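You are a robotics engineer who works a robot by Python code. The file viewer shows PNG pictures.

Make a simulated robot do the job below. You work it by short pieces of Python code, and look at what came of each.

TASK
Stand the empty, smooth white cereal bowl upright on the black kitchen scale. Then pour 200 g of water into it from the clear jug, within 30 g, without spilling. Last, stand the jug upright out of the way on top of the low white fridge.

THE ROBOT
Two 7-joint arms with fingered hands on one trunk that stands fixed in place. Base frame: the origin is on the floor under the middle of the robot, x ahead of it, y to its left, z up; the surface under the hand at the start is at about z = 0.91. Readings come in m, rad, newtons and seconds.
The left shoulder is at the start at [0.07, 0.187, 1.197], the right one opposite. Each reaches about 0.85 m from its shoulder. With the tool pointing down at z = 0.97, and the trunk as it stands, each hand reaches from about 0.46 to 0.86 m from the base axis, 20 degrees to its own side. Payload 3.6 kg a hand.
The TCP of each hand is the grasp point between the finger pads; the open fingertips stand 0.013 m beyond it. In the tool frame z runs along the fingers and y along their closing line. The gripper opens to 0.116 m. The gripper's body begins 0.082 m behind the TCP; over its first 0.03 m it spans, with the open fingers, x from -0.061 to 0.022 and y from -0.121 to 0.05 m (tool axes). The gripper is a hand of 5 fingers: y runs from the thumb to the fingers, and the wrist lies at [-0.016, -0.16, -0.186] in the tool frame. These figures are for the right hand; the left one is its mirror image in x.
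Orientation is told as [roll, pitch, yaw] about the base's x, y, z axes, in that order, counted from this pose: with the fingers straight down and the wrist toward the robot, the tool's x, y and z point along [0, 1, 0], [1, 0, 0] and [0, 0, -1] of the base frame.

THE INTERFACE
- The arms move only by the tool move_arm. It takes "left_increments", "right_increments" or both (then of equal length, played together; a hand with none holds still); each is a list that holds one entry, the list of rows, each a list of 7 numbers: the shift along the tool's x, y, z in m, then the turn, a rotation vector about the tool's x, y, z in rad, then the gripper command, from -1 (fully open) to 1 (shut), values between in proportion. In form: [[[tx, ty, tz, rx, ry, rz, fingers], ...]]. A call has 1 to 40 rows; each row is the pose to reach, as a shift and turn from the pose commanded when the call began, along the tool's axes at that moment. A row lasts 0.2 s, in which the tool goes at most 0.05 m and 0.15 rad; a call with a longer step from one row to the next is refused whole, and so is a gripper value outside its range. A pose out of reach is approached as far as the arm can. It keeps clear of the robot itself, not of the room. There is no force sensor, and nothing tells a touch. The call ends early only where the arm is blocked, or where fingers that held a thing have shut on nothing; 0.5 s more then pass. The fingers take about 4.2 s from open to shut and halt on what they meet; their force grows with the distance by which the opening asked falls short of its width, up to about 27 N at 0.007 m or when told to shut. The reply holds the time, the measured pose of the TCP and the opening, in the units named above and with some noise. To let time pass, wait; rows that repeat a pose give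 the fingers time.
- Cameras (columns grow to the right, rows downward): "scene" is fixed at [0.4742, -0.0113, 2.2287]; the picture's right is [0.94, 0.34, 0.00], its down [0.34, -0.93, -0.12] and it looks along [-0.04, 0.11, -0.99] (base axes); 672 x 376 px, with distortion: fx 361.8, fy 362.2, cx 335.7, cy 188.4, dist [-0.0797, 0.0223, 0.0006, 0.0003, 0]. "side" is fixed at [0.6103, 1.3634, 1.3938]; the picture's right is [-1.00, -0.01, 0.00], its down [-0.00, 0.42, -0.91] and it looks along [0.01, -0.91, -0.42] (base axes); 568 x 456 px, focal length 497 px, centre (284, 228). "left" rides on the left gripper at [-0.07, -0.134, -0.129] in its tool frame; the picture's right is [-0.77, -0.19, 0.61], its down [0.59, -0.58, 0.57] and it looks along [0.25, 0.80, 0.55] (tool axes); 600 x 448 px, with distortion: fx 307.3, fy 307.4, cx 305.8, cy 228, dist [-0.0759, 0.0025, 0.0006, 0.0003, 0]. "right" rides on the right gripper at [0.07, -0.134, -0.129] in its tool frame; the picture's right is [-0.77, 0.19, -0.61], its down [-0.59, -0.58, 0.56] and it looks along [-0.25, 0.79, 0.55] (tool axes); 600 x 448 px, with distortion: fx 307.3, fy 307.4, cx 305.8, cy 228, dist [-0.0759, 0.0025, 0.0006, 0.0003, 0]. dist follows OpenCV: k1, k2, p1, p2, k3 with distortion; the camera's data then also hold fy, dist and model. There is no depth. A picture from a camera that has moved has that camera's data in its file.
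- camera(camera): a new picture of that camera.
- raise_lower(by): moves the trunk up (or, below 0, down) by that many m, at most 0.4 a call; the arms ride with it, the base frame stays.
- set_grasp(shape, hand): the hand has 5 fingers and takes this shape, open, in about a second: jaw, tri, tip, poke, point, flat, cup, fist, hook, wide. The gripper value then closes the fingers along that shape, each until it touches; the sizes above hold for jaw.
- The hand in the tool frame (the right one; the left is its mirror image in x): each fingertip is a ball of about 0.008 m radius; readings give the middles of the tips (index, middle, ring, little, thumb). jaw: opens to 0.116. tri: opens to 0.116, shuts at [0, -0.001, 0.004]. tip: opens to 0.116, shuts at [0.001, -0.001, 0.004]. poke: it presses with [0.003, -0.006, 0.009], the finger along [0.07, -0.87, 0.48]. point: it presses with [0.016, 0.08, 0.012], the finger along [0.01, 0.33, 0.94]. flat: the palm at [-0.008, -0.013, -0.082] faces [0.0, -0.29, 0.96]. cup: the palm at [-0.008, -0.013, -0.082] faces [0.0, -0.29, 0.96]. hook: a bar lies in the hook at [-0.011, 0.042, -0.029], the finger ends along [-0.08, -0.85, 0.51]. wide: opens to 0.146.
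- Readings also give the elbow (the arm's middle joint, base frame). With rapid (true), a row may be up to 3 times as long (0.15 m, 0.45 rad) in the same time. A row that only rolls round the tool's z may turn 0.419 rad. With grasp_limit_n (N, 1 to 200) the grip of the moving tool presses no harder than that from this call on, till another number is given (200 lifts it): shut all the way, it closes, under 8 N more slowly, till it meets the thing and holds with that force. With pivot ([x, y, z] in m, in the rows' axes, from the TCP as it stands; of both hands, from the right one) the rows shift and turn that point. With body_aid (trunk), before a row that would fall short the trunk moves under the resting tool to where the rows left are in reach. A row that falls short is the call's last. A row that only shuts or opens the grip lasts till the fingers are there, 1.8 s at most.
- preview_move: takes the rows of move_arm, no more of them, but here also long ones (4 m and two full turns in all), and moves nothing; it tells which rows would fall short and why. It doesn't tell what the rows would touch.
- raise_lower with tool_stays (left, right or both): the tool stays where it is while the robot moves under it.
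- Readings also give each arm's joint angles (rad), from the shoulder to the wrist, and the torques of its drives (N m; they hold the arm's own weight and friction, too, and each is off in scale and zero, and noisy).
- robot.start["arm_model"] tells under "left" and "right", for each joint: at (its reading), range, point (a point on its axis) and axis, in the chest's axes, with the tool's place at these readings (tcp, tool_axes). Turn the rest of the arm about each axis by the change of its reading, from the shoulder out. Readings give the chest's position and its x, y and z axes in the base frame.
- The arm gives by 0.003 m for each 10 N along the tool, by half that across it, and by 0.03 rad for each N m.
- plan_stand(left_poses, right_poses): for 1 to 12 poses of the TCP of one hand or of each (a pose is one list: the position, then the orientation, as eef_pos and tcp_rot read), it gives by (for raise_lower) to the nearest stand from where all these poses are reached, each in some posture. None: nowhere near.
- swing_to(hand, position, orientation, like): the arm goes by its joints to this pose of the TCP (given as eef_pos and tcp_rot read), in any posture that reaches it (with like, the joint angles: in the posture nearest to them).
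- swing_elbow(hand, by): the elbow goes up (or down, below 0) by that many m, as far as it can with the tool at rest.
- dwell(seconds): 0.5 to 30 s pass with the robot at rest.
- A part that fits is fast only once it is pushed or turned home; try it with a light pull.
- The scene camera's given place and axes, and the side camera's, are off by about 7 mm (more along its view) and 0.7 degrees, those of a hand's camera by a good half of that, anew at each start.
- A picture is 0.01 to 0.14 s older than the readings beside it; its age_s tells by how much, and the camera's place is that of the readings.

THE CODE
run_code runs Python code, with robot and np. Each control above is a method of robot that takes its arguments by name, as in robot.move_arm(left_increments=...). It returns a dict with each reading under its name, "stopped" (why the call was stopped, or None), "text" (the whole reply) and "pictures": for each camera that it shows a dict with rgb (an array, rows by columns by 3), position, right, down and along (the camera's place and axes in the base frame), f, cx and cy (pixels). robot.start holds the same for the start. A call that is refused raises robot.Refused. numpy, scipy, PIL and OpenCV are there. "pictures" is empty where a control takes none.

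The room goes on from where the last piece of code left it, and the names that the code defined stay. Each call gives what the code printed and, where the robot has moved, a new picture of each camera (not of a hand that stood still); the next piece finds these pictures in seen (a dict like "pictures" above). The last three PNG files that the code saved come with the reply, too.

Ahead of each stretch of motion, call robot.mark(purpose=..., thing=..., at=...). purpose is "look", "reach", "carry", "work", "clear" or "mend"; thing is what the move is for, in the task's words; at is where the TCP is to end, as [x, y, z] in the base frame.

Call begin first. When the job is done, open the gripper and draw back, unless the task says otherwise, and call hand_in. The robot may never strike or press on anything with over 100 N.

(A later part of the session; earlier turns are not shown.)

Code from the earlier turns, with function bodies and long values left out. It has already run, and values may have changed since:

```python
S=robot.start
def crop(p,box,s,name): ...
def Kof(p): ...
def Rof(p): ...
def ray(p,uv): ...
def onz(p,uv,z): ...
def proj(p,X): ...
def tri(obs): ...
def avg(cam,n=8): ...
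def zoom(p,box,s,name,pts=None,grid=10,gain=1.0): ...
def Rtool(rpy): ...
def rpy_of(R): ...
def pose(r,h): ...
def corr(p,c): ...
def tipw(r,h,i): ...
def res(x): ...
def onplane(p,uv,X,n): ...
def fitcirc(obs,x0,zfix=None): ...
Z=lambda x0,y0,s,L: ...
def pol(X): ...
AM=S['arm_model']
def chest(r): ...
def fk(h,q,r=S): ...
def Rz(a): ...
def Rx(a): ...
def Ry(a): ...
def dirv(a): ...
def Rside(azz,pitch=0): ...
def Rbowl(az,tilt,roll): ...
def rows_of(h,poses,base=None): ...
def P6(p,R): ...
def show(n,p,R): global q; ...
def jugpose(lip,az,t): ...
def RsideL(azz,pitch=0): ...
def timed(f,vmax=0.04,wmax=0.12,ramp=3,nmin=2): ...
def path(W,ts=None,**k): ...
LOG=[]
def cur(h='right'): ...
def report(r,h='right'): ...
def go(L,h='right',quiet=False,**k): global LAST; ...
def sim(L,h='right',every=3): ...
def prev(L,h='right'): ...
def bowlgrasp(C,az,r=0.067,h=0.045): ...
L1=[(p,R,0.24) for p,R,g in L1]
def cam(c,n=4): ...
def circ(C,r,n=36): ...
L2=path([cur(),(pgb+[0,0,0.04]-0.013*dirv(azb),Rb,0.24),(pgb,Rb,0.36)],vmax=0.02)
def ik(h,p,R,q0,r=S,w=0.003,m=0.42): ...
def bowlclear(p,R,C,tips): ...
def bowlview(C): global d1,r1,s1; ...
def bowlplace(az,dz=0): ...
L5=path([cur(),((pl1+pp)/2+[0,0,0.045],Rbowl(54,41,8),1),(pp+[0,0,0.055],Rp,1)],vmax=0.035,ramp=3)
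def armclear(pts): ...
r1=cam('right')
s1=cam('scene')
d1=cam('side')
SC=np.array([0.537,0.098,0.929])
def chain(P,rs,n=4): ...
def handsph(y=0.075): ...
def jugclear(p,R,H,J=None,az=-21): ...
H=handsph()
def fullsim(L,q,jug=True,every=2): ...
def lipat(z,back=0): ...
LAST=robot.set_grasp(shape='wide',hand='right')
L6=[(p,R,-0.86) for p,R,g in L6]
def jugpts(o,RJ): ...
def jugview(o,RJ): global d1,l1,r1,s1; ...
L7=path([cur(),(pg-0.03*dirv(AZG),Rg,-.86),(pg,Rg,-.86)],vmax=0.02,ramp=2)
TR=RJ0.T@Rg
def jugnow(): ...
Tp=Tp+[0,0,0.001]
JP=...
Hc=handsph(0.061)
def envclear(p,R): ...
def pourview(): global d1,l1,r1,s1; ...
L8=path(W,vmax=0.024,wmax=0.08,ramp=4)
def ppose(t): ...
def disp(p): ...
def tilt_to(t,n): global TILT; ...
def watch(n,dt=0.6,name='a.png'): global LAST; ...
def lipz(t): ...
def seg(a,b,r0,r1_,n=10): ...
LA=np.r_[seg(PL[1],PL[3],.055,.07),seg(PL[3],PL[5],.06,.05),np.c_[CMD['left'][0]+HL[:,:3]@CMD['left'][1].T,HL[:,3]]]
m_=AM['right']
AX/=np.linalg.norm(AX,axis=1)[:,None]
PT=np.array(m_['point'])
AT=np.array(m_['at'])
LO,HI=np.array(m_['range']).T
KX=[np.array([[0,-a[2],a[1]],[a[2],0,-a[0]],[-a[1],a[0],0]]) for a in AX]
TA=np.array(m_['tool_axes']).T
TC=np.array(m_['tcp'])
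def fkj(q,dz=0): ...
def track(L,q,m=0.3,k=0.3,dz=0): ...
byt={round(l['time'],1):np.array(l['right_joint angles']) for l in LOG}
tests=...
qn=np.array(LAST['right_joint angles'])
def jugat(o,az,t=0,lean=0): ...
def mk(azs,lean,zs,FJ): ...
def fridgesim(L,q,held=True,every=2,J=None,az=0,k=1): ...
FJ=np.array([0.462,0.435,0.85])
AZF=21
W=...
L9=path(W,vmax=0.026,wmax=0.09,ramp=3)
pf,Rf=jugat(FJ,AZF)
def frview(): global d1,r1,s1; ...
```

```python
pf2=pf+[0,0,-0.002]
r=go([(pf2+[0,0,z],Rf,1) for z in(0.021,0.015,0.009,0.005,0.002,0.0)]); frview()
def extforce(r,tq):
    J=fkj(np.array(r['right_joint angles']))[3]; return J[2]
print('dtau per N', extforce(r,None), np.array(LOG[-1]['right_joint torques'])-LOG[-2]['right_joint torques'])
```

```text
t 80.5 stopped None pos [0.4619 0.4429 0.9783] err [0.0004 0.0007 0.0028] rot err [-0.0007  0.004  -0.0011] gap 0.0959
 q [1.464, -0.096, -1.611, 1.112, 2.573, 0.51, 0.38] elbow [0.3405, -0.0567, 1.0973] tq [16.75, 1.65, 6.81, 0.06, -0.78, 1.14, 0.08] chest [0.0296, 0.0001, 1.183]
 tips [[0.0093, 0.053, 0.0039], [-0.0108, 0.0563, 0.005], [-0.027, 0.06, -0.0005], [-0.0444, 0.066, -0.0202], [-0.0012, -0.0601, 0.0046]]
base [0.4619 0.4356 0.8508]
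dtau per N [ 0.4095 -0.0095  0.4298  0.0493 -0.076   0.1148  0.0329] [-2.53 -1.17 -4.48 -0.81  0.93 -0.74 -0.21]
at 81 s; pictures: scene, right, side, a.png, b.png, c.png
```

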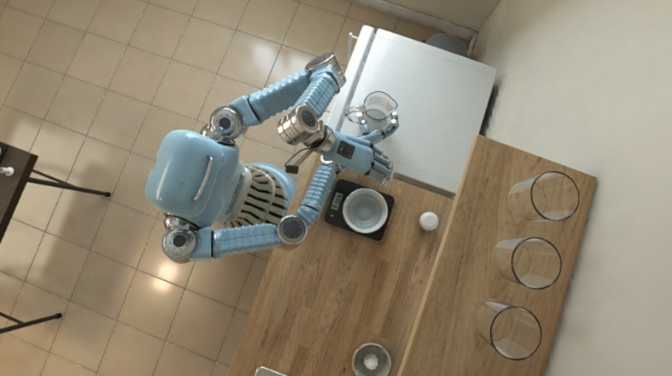

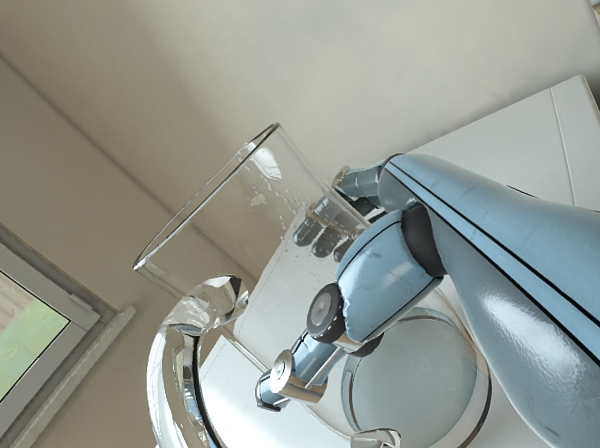

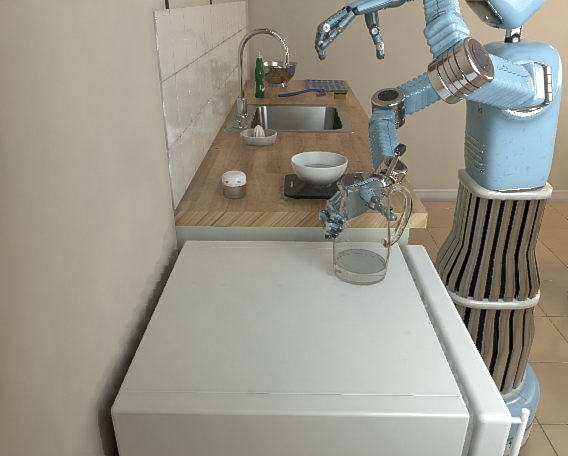

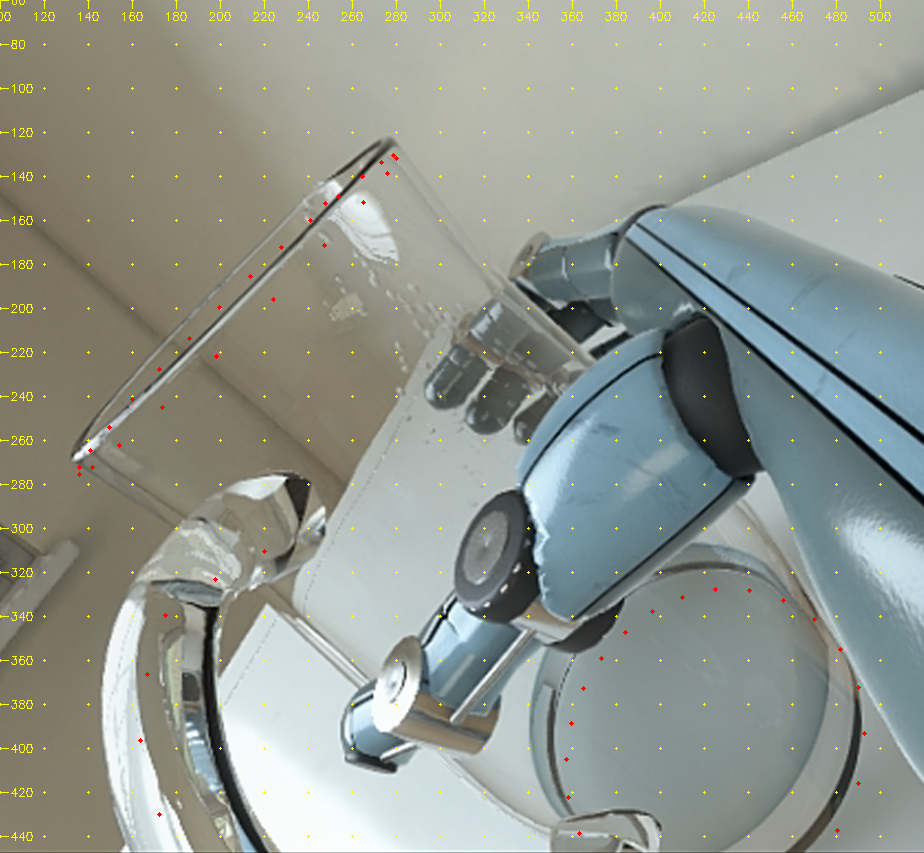

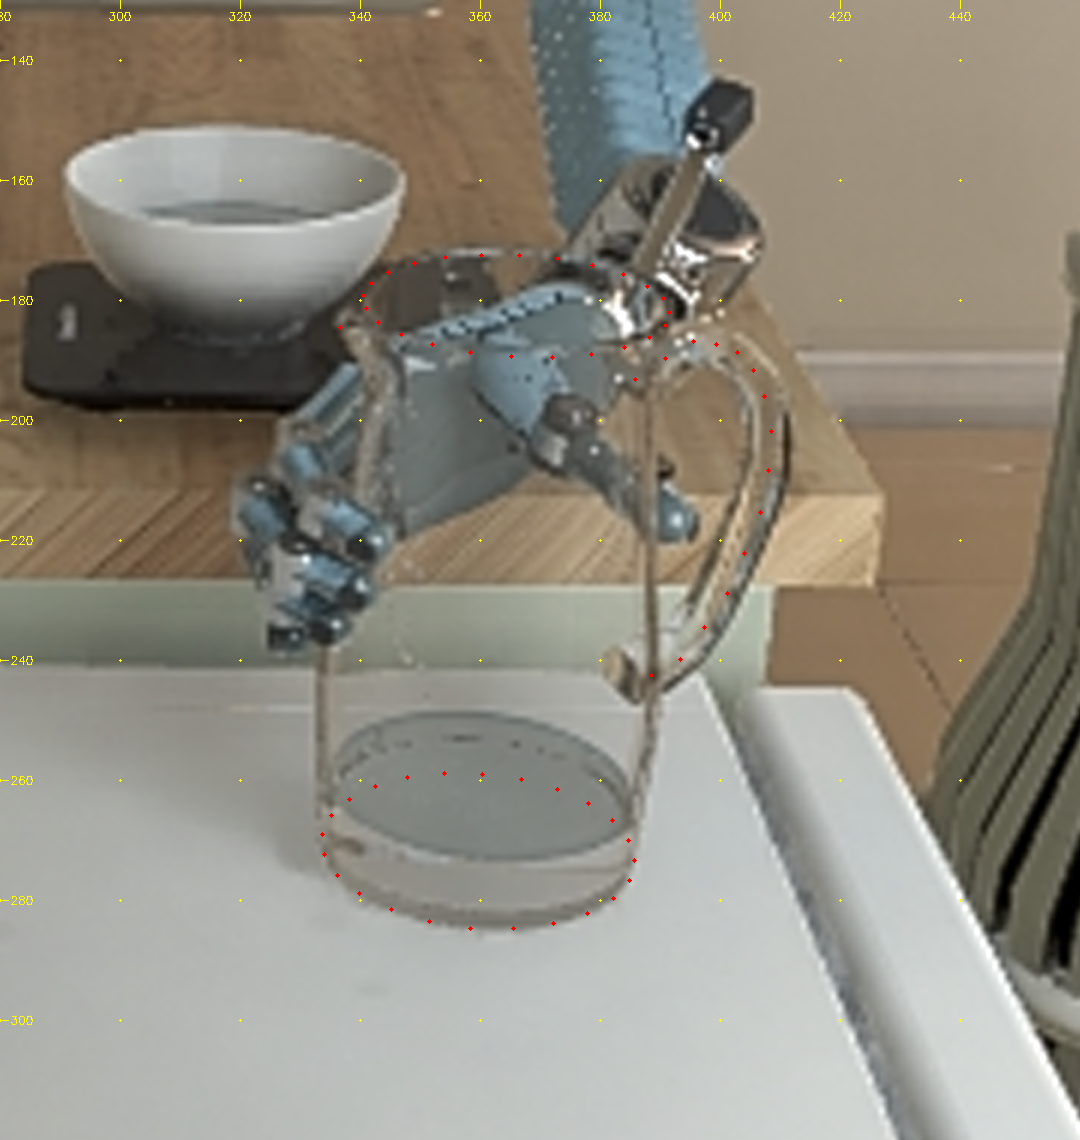

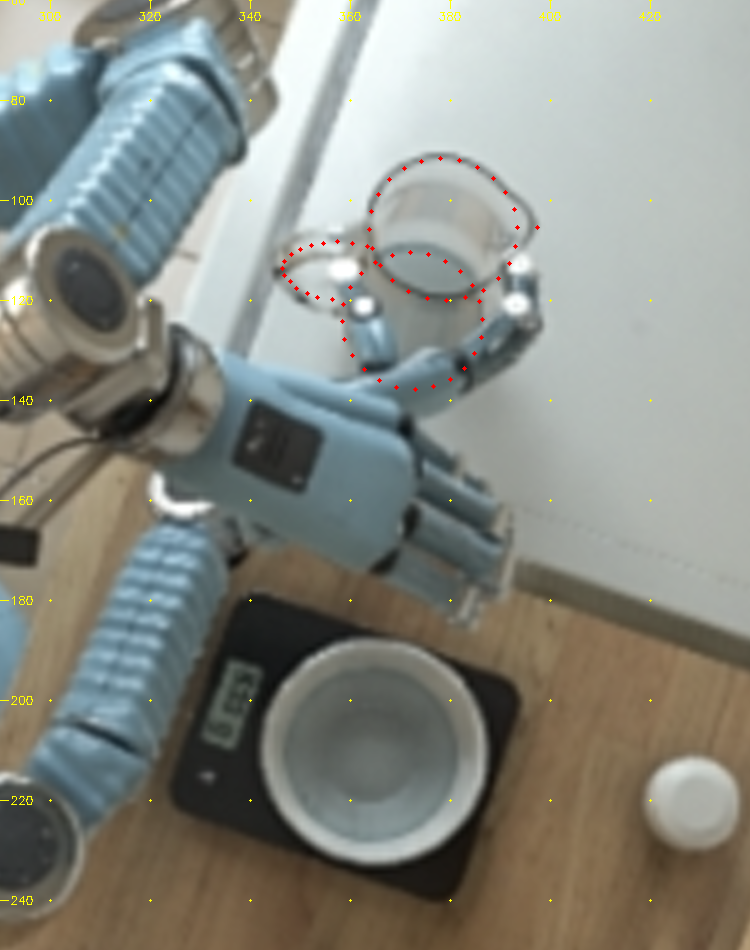

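```python
bk=-dirv(AZF+89); go_=-0.86
W=[(pf2,Rf,go_),(pf2+0.03*bk+[0,0,0.009],Rf,go_),(pf2+0.065*bk+[0,0,0.028],Rf,go_),(np.array([0.465,0.325,1.07]),Rz(8)@Rf,go_),(np.array([0.41,0.255,1.12]),Rz(22)@Rf,go_)]
La=path(W,vmax=0.022,wmax=0.08,ramp=3)
fridgesim(La,np.array(LAST['right_joint angles']),False,1,FJ+[0,0.002,0],AZF); prev(La)
robot.mark(purpose='clear',thing='clear jug',at=La[-1][0].tolist())
r=go([(pf2,Rf,go_)])
```

```text
0 [0.463 0.439 0.976] [ 1.45 -0.09 -1.61  1.11  2.55  0.5   0.39] elb [ 0.34 -0.06  1.1 ] wr [0.38 0.21 0.99] ctr 0.042 bowl 0.052 left 0.140 [0.003 0.013]
1 [0.466 0.43  0.979] [ 1.46 -0.05 -1.61  1.15  2.55  0.51  0.39] elb [ 0.34 -0.07  1.1 ] wr [0.38 0.2  1.  ] ctr 0.044 bowl 0.046 left 0.143 [0.009 0.014]
2 [0.471 0.415 0.984] [ 1.47  0.   -1.61  1.22  2.57  0.52  0.38] elb [ 0.35 -0.08  1.1 ] wr [0.38 0.18 1.  ] ctr 0.050 bowl 0.039 left 0.148 [0.017 0.019]
3 [0.479 0.398 0.992] [ 1.48  0.07 -1.61  1.29  2.58  0.52  0.38] elb [ 0.36 -0.1   1.11] wr [0.39 0.17 1.01] ctr 0.058 bowl 0.031 left 0.153 [0.025 0.031]
4 [0.484 0.381 1.003] [ 1.5   0.13 -1.62  1.36  2.6   0.53  0.38] elb [ 0.37 -0.12  1.12] wr [0.4  0.15 1.02] ctr 0.069 bowl 0.027 left 0.152 [0.037 0.043]
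5 [0.482 0.367 1.017] [ 1.52  0.2  -1.62  1.43  2.59  0.5   0.39] elb [ 0.37 -0.14  1.14] wr [0.4  0.13 1.03] ctr 0.083 bowl 0.023 left 0.133 [0.042 0.053]
6 [0.479 0.355 1.033] [ 1.55  0.26 -1.61  1.5   2.6   0.48  0.41] elb [ 0.38 -0.15  1.15] wr [0.41 0.12 1.05] ctr 0.099 bowl 0.026 left 0.115 [0.042 0.064]
7 [0.474 0.343 1.049] [ 1.59  0.32 -1.62  1.56  2.59  0.46  0.43] elb [ 0.38 -0.16  1.17] wr [0.41 0.11 1.07] ctr 0.115 bowl 0.035 left 0.097 [0.041 0.078]
8 [0.468 0.331 1.064] [ 1.61  0.38 -1.61  1.62  2.59  0.43  0.46] elb [ 0.38 -0.18  1.18] wr [0.41 0.09 1.08] ctr 0.130 bowl 0.042 left 0.081 [0.045 0.094]
9 [0.461 0.317 1.077] [ 1.61  0.44 -1.59  1.68  2.55  0.37  0.48] elb [ 0.38 -0.2   1.19] wr [0.41 0.08 1.09] ctr 0.143 bowl 0.048 left 0.070 [0.049 0.114]
10 [0.452 0.303 1.089] [ 1.6   0.5  -1.56  1.72  2.52  0.3   0.49] elb [ 0.38 -0.22  1.19] wr [0.42 0.06 1.11] ctr 0.154 bowl 0.056 left 0.064 [0.055 0.117]
11 [0.441 0.289 1.099] [ 1.59  0.55 -1.52  1.77  2.49  0.23  0.5 ] elb [ 0.38 -0.23  1.19] wr [0.42 0.04 1.12] ctr 0.165 bowl 0.065 left 0.063 [0.063 0.119]
12 [0.43  0.275 1.109] [ 1.56  0.6  -1.48  1.81  2.46  0.17  0.51] elb [ 0.38 -0.25  1.19] wr [0.42 0.03 1.12] ctr 0.174 bowl 0.073 left 0.066 [0.072 0.122]
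13 [0.419 0.264 1.115] [ 1.54  0.64 -1.44  1.85  2.44  0.11  0.52] elb [ 0.37 -0.26  1.19] wr [0.42 0.02 1.13] ctr 0.181 bowl 0.079 left 0.072 [0.08  0.124]
14 [0.412 0.257 1.119] [ 1.53  0.66 -1.42  1.87  2.43  0.08  0.52] elb [ 0.37 -0.27  1.19] wr [0.42 0.01 1.14] ctr 0.184 bowl 0.082 left 0.077 [0.086 0.126]
15 [0.41  0.255 1.12 ] [ 1.52  0.67 -1.41  1.88  2.43  0.07  0.51] elb [ 0.37 -0.27  1.18] wr [0.42 0.01 1.14] ctr 0.185 bowl 0.083 left 0.078 [0.087 0.127]
16 every row is in reach
right fingertips at the last pose, as now bent (base frame): [[0.446, 0.295, 1.128], [0.45, 0.295, 1.109], [0.458, 0.292, 1.094], [0.478, 0.279, 1.08], [0.363, 0.218, 1.118]]
t 82.0 stopped None pos [0.4598 0.4441 0.9755] err [-0.0017  0.0019 -0.    ] rot err [-0.0016  0.0037 -0.0011] gap 0.1377
 q [1.459, -0.098, -1.611, 1.108, 2.566, 0.508, 0.382] elbow [0.3373, -0.0579, 1.0974] tq [15.31, 2.84, 6.79, 0.31, -0.84, 1.26, -0.02] chest [0.0292, 0.0009, 1.1825]
 tips [[0.0089, 0.0747, -0.002], [-0.0098, 0.0762, -0.0024], [-0.0265, 0.0768, -0.0056], [-0.044, 0.0741, -0.0274], [-0.0001, -0.0763, -0.0019]]
at 82 s; pictures: scene, right, side
```

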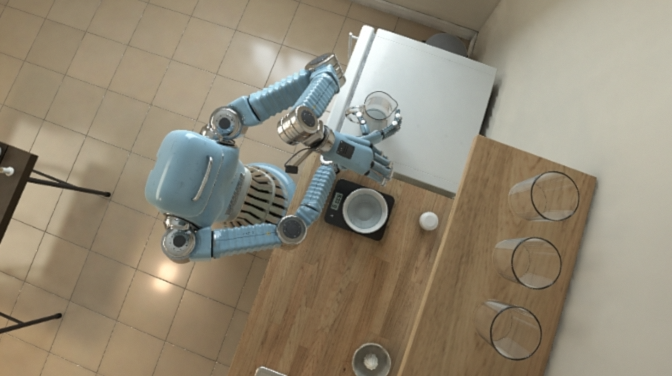

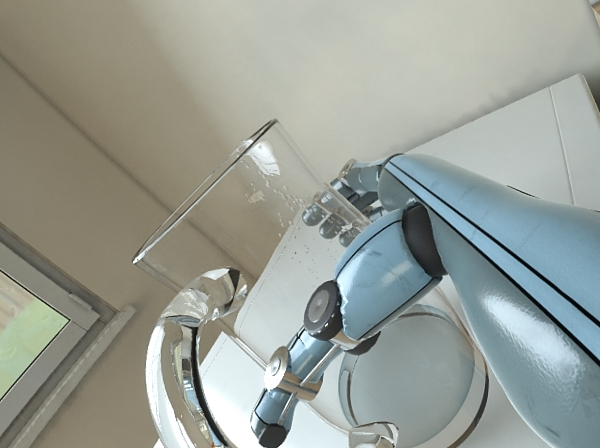

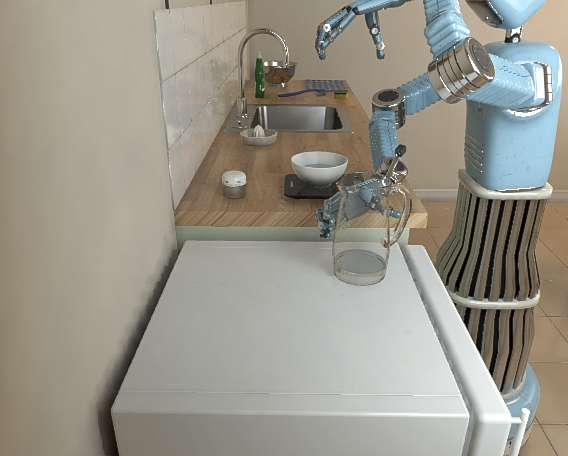

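```python
W=[(pf2,Rf,go_),(pf2+0.03*bk+[0,0,0.011],Rz(-1)@Rf,go_),(pf2+0.06*bk+[-0.003,0,0.032],Rz(-2)@Rf,go_),(np.array([0.458,0.33,1.073]),Rz(5)@Rf,go_),(np.array([0.405,0.255,1.12]),Rz(20)@Rf,go_)]
La=path(W,vmax=0.022,wmax=0.08,ramp=3)
La=[(p,R,g if i<6 else -1) for i,(p,R,g) in enumerate(La)]
fridgesim(La,np.array(LAST['right_joint angles']),False,2,FJ+[0,0.002,0],AZF)
robot.mark(purpose='clear',thing='clear jug',at=La[-1][0].tolist())
r=go(La)
l1=cam('left',3);s1=cam('scene',8);d1=cam('side',8)
zoom(l1,(300,150,600,448),3,'a.png',grid=0)
zoom(s1,(250,60,470,376),3.4,'b.png',grid=0)
zoom(d1,(200,90,460,300),4.5,'c.png',grid=0)
```

```text
0 [0.463 0.439 0.976] [ 1.46 -0.09 -1.61  1.11  2.55  0.5   0.39] elb [ 0.34 -0.06  1.1 ] wr [0.38 0.21 0.99] ctr 0.042 bowl 0.052 left 0.139 [0.003 0.014]
2 [0.472 0.413 0.987] [ 1.48  0.01 -1.62  1.24  2.6   0.55  0.36] elb [ 0.35 -0.08  1.11] wr [0.38 0.19 1.  ] ctr 0.052 bowl 0.042 left 0.144 [0.017 0.019]
4 [0.479 0.38  1.013] [ 1.54  0.14 -1.64  1.42  2.67  0.6   0.35] elb [ 0.37 -0.12  1.14] wr [0.39 0.15 1.03] ctr 0.079 bowl 0.039 left 0.144 [0.037 0.037]
6 [0.47  0.354 1.046] [ 1.63  0.27 -1.66  1.57  2.68  0.58  0.42] elb [ 0.38 -0.15  1.17] wr [0.39 0.12 1.06] ctr 0.112 bowl 0.046 left 0.104 [0.036 0.063]
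8 [0.456 0.326 1.077] [ 1.71  0.4  -1.69  1.71  2.63  0.54  0.51] elb [ 0.38 -0.18  1.21] wr [0.39 0.09 1.09] ctr 0.142 bowl 0.054 left 0.072 [0.044 0.101]
10 [0.436 0.294 1.1  ] [ 1.69  0.54 -1.64  1.81  2.51  0.39  0.58] elb [ 0.38 -0.22  1.22] wr [0.4  0.05 1.12] ctr 0.165 bowl 0.067 left 0.061 [0.061 0.116]
12 [0.414 0.266 1.116] [ 1.63  0.65 -1.55  1.9   2.41  0.25  0.61] elb [ 0.38 -0.26  1.21] wr [0.4  0.02 1.13] ctr 0.181 bowl 0.081 left 0.073 [0.081 0.124]
14 [0.405 0.255 1.12 ] [ 1.6   0.68 -1.51  1.93  2.38  0.19  0.62] elb [ 0.37 -0.27  1.21] wr [0.4  0.01 1.14] ctr 0.185 bowl 0.084 left 0.081 [0.089 0.127]
t 85.6 stopped None pos [0.405  0.2563 1.1195] err [ 0.      0.0013 -0.0005] rot err [-0.0025 -0.0021 -0.0051] gap 0.1454
 q [1.587, 0.686, -1.491, 1.936, 2.492, 0.187, 0.492] elbow [0.3724, -0.2708, 1.2034] tq [15.17, 4.35, 8.24, -0.37, -0.49, 0.99, -0.08] chest [0.0294, 0.0009, 1.1828]
 tips [[0.0086, 0.0804, -0.0057], [-0.0102, 0.0815, -0.0051], [-0.0273, 0.0822, -0.0103], [-0.0444, 0.0765, -0.0312], [-0.0006, -0.0798, -0.0043]]
at 86 s; pictures: scene, right, side, a.png, b.png, c.png
```

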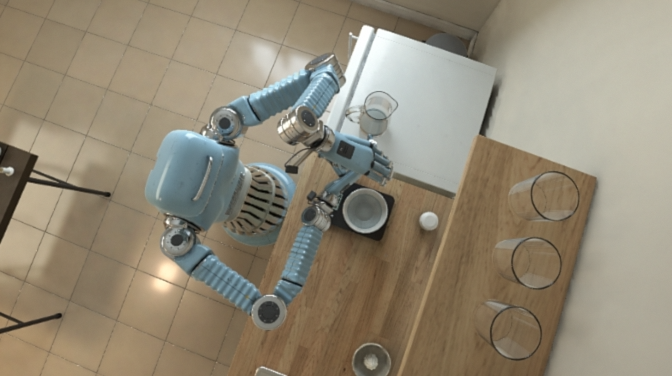

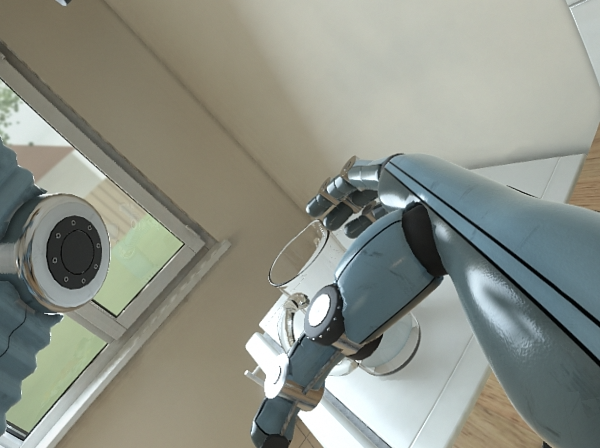

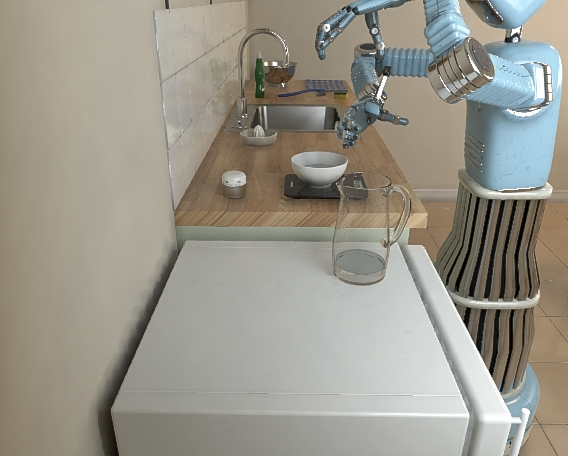

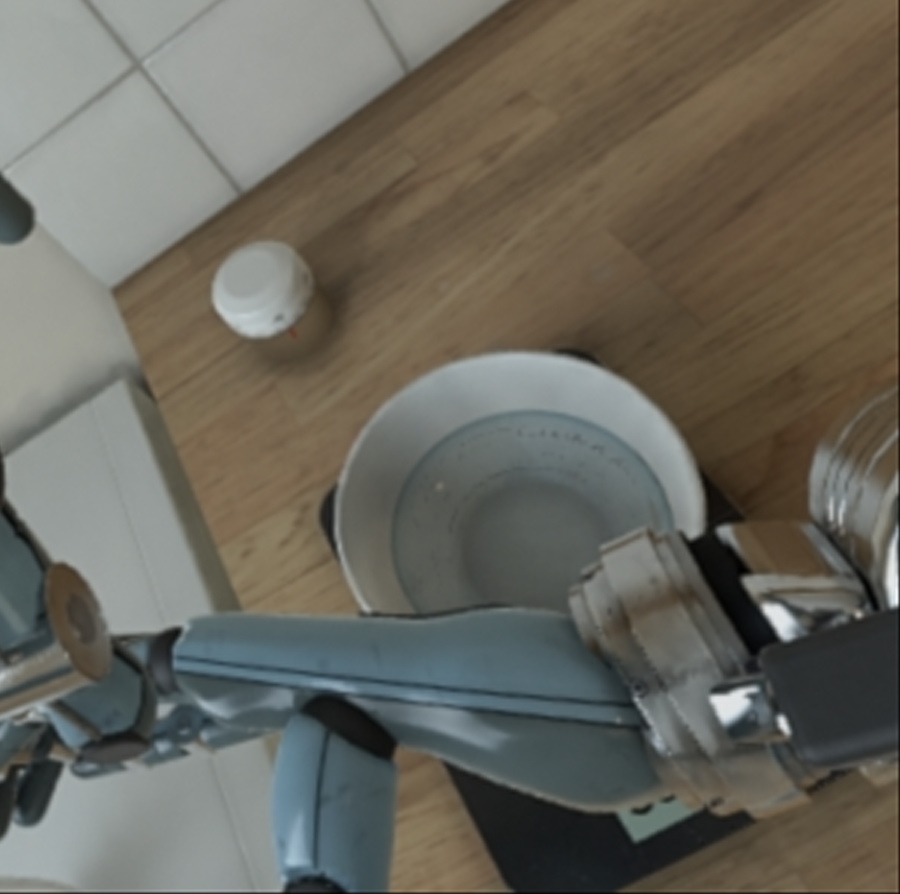

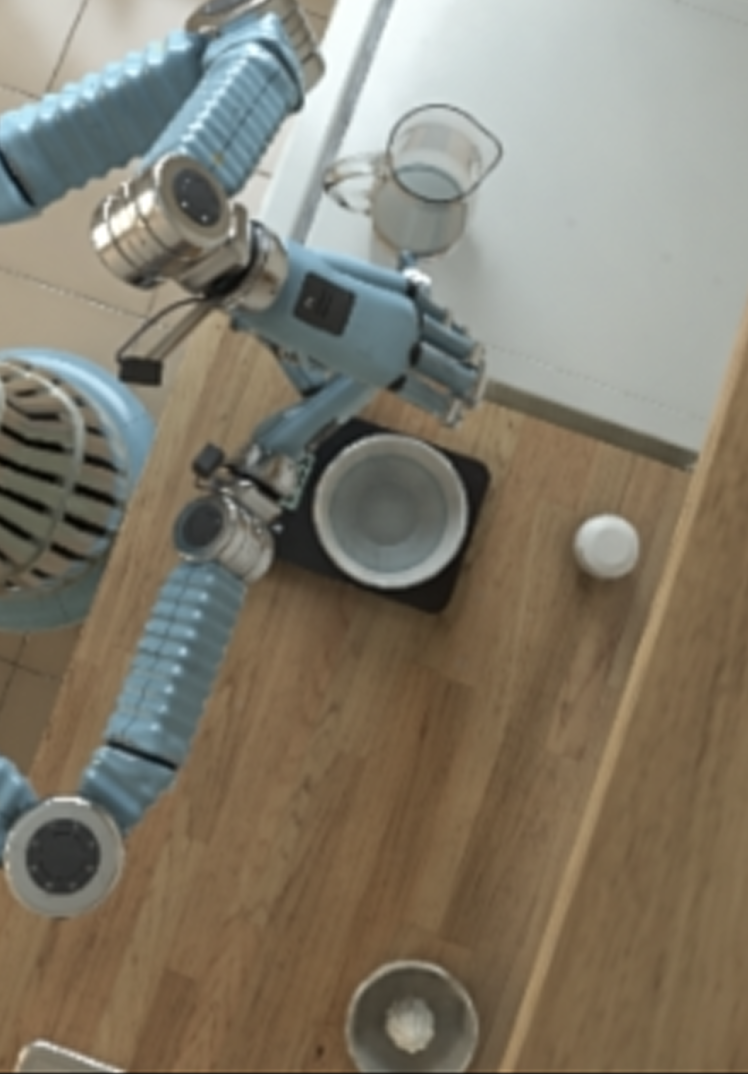

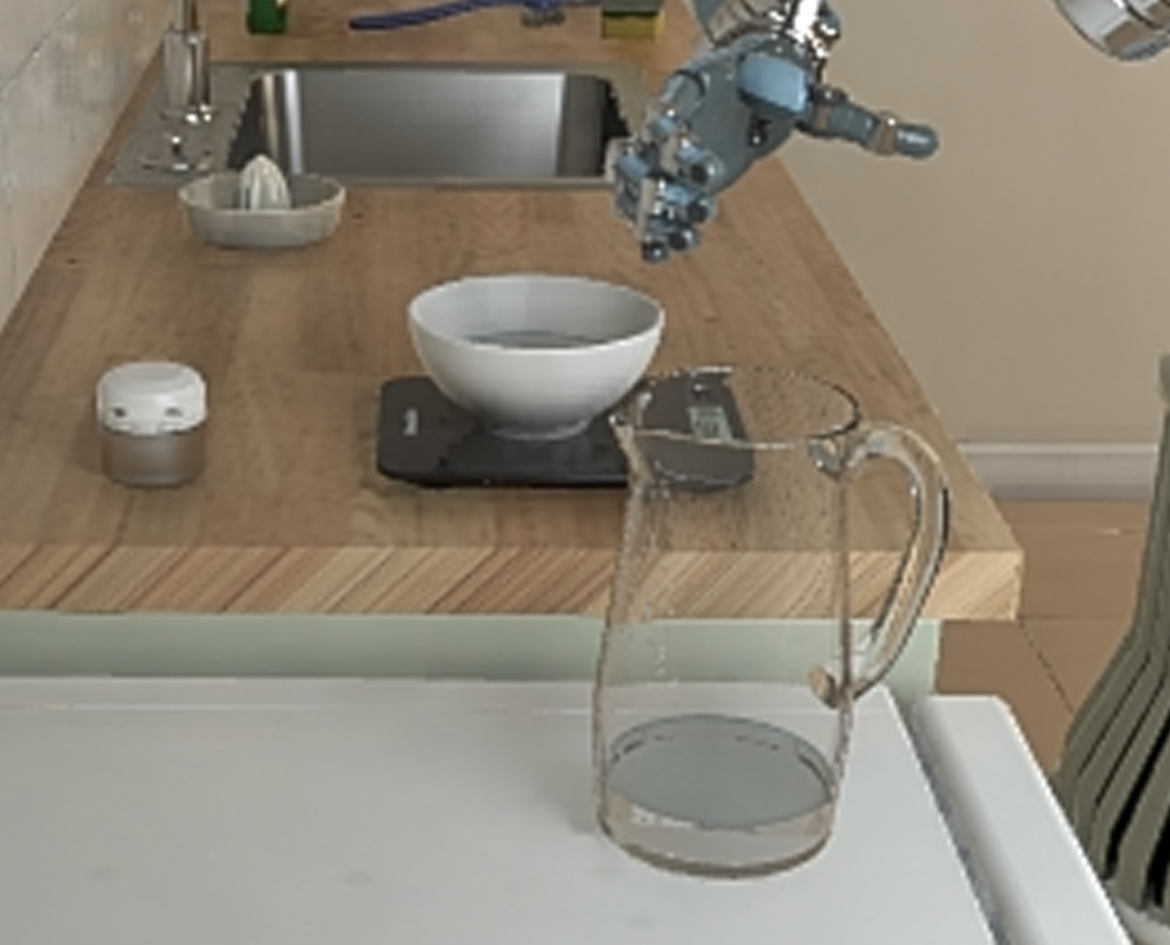

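Request:
hand_in()

```text
Handed in.
```

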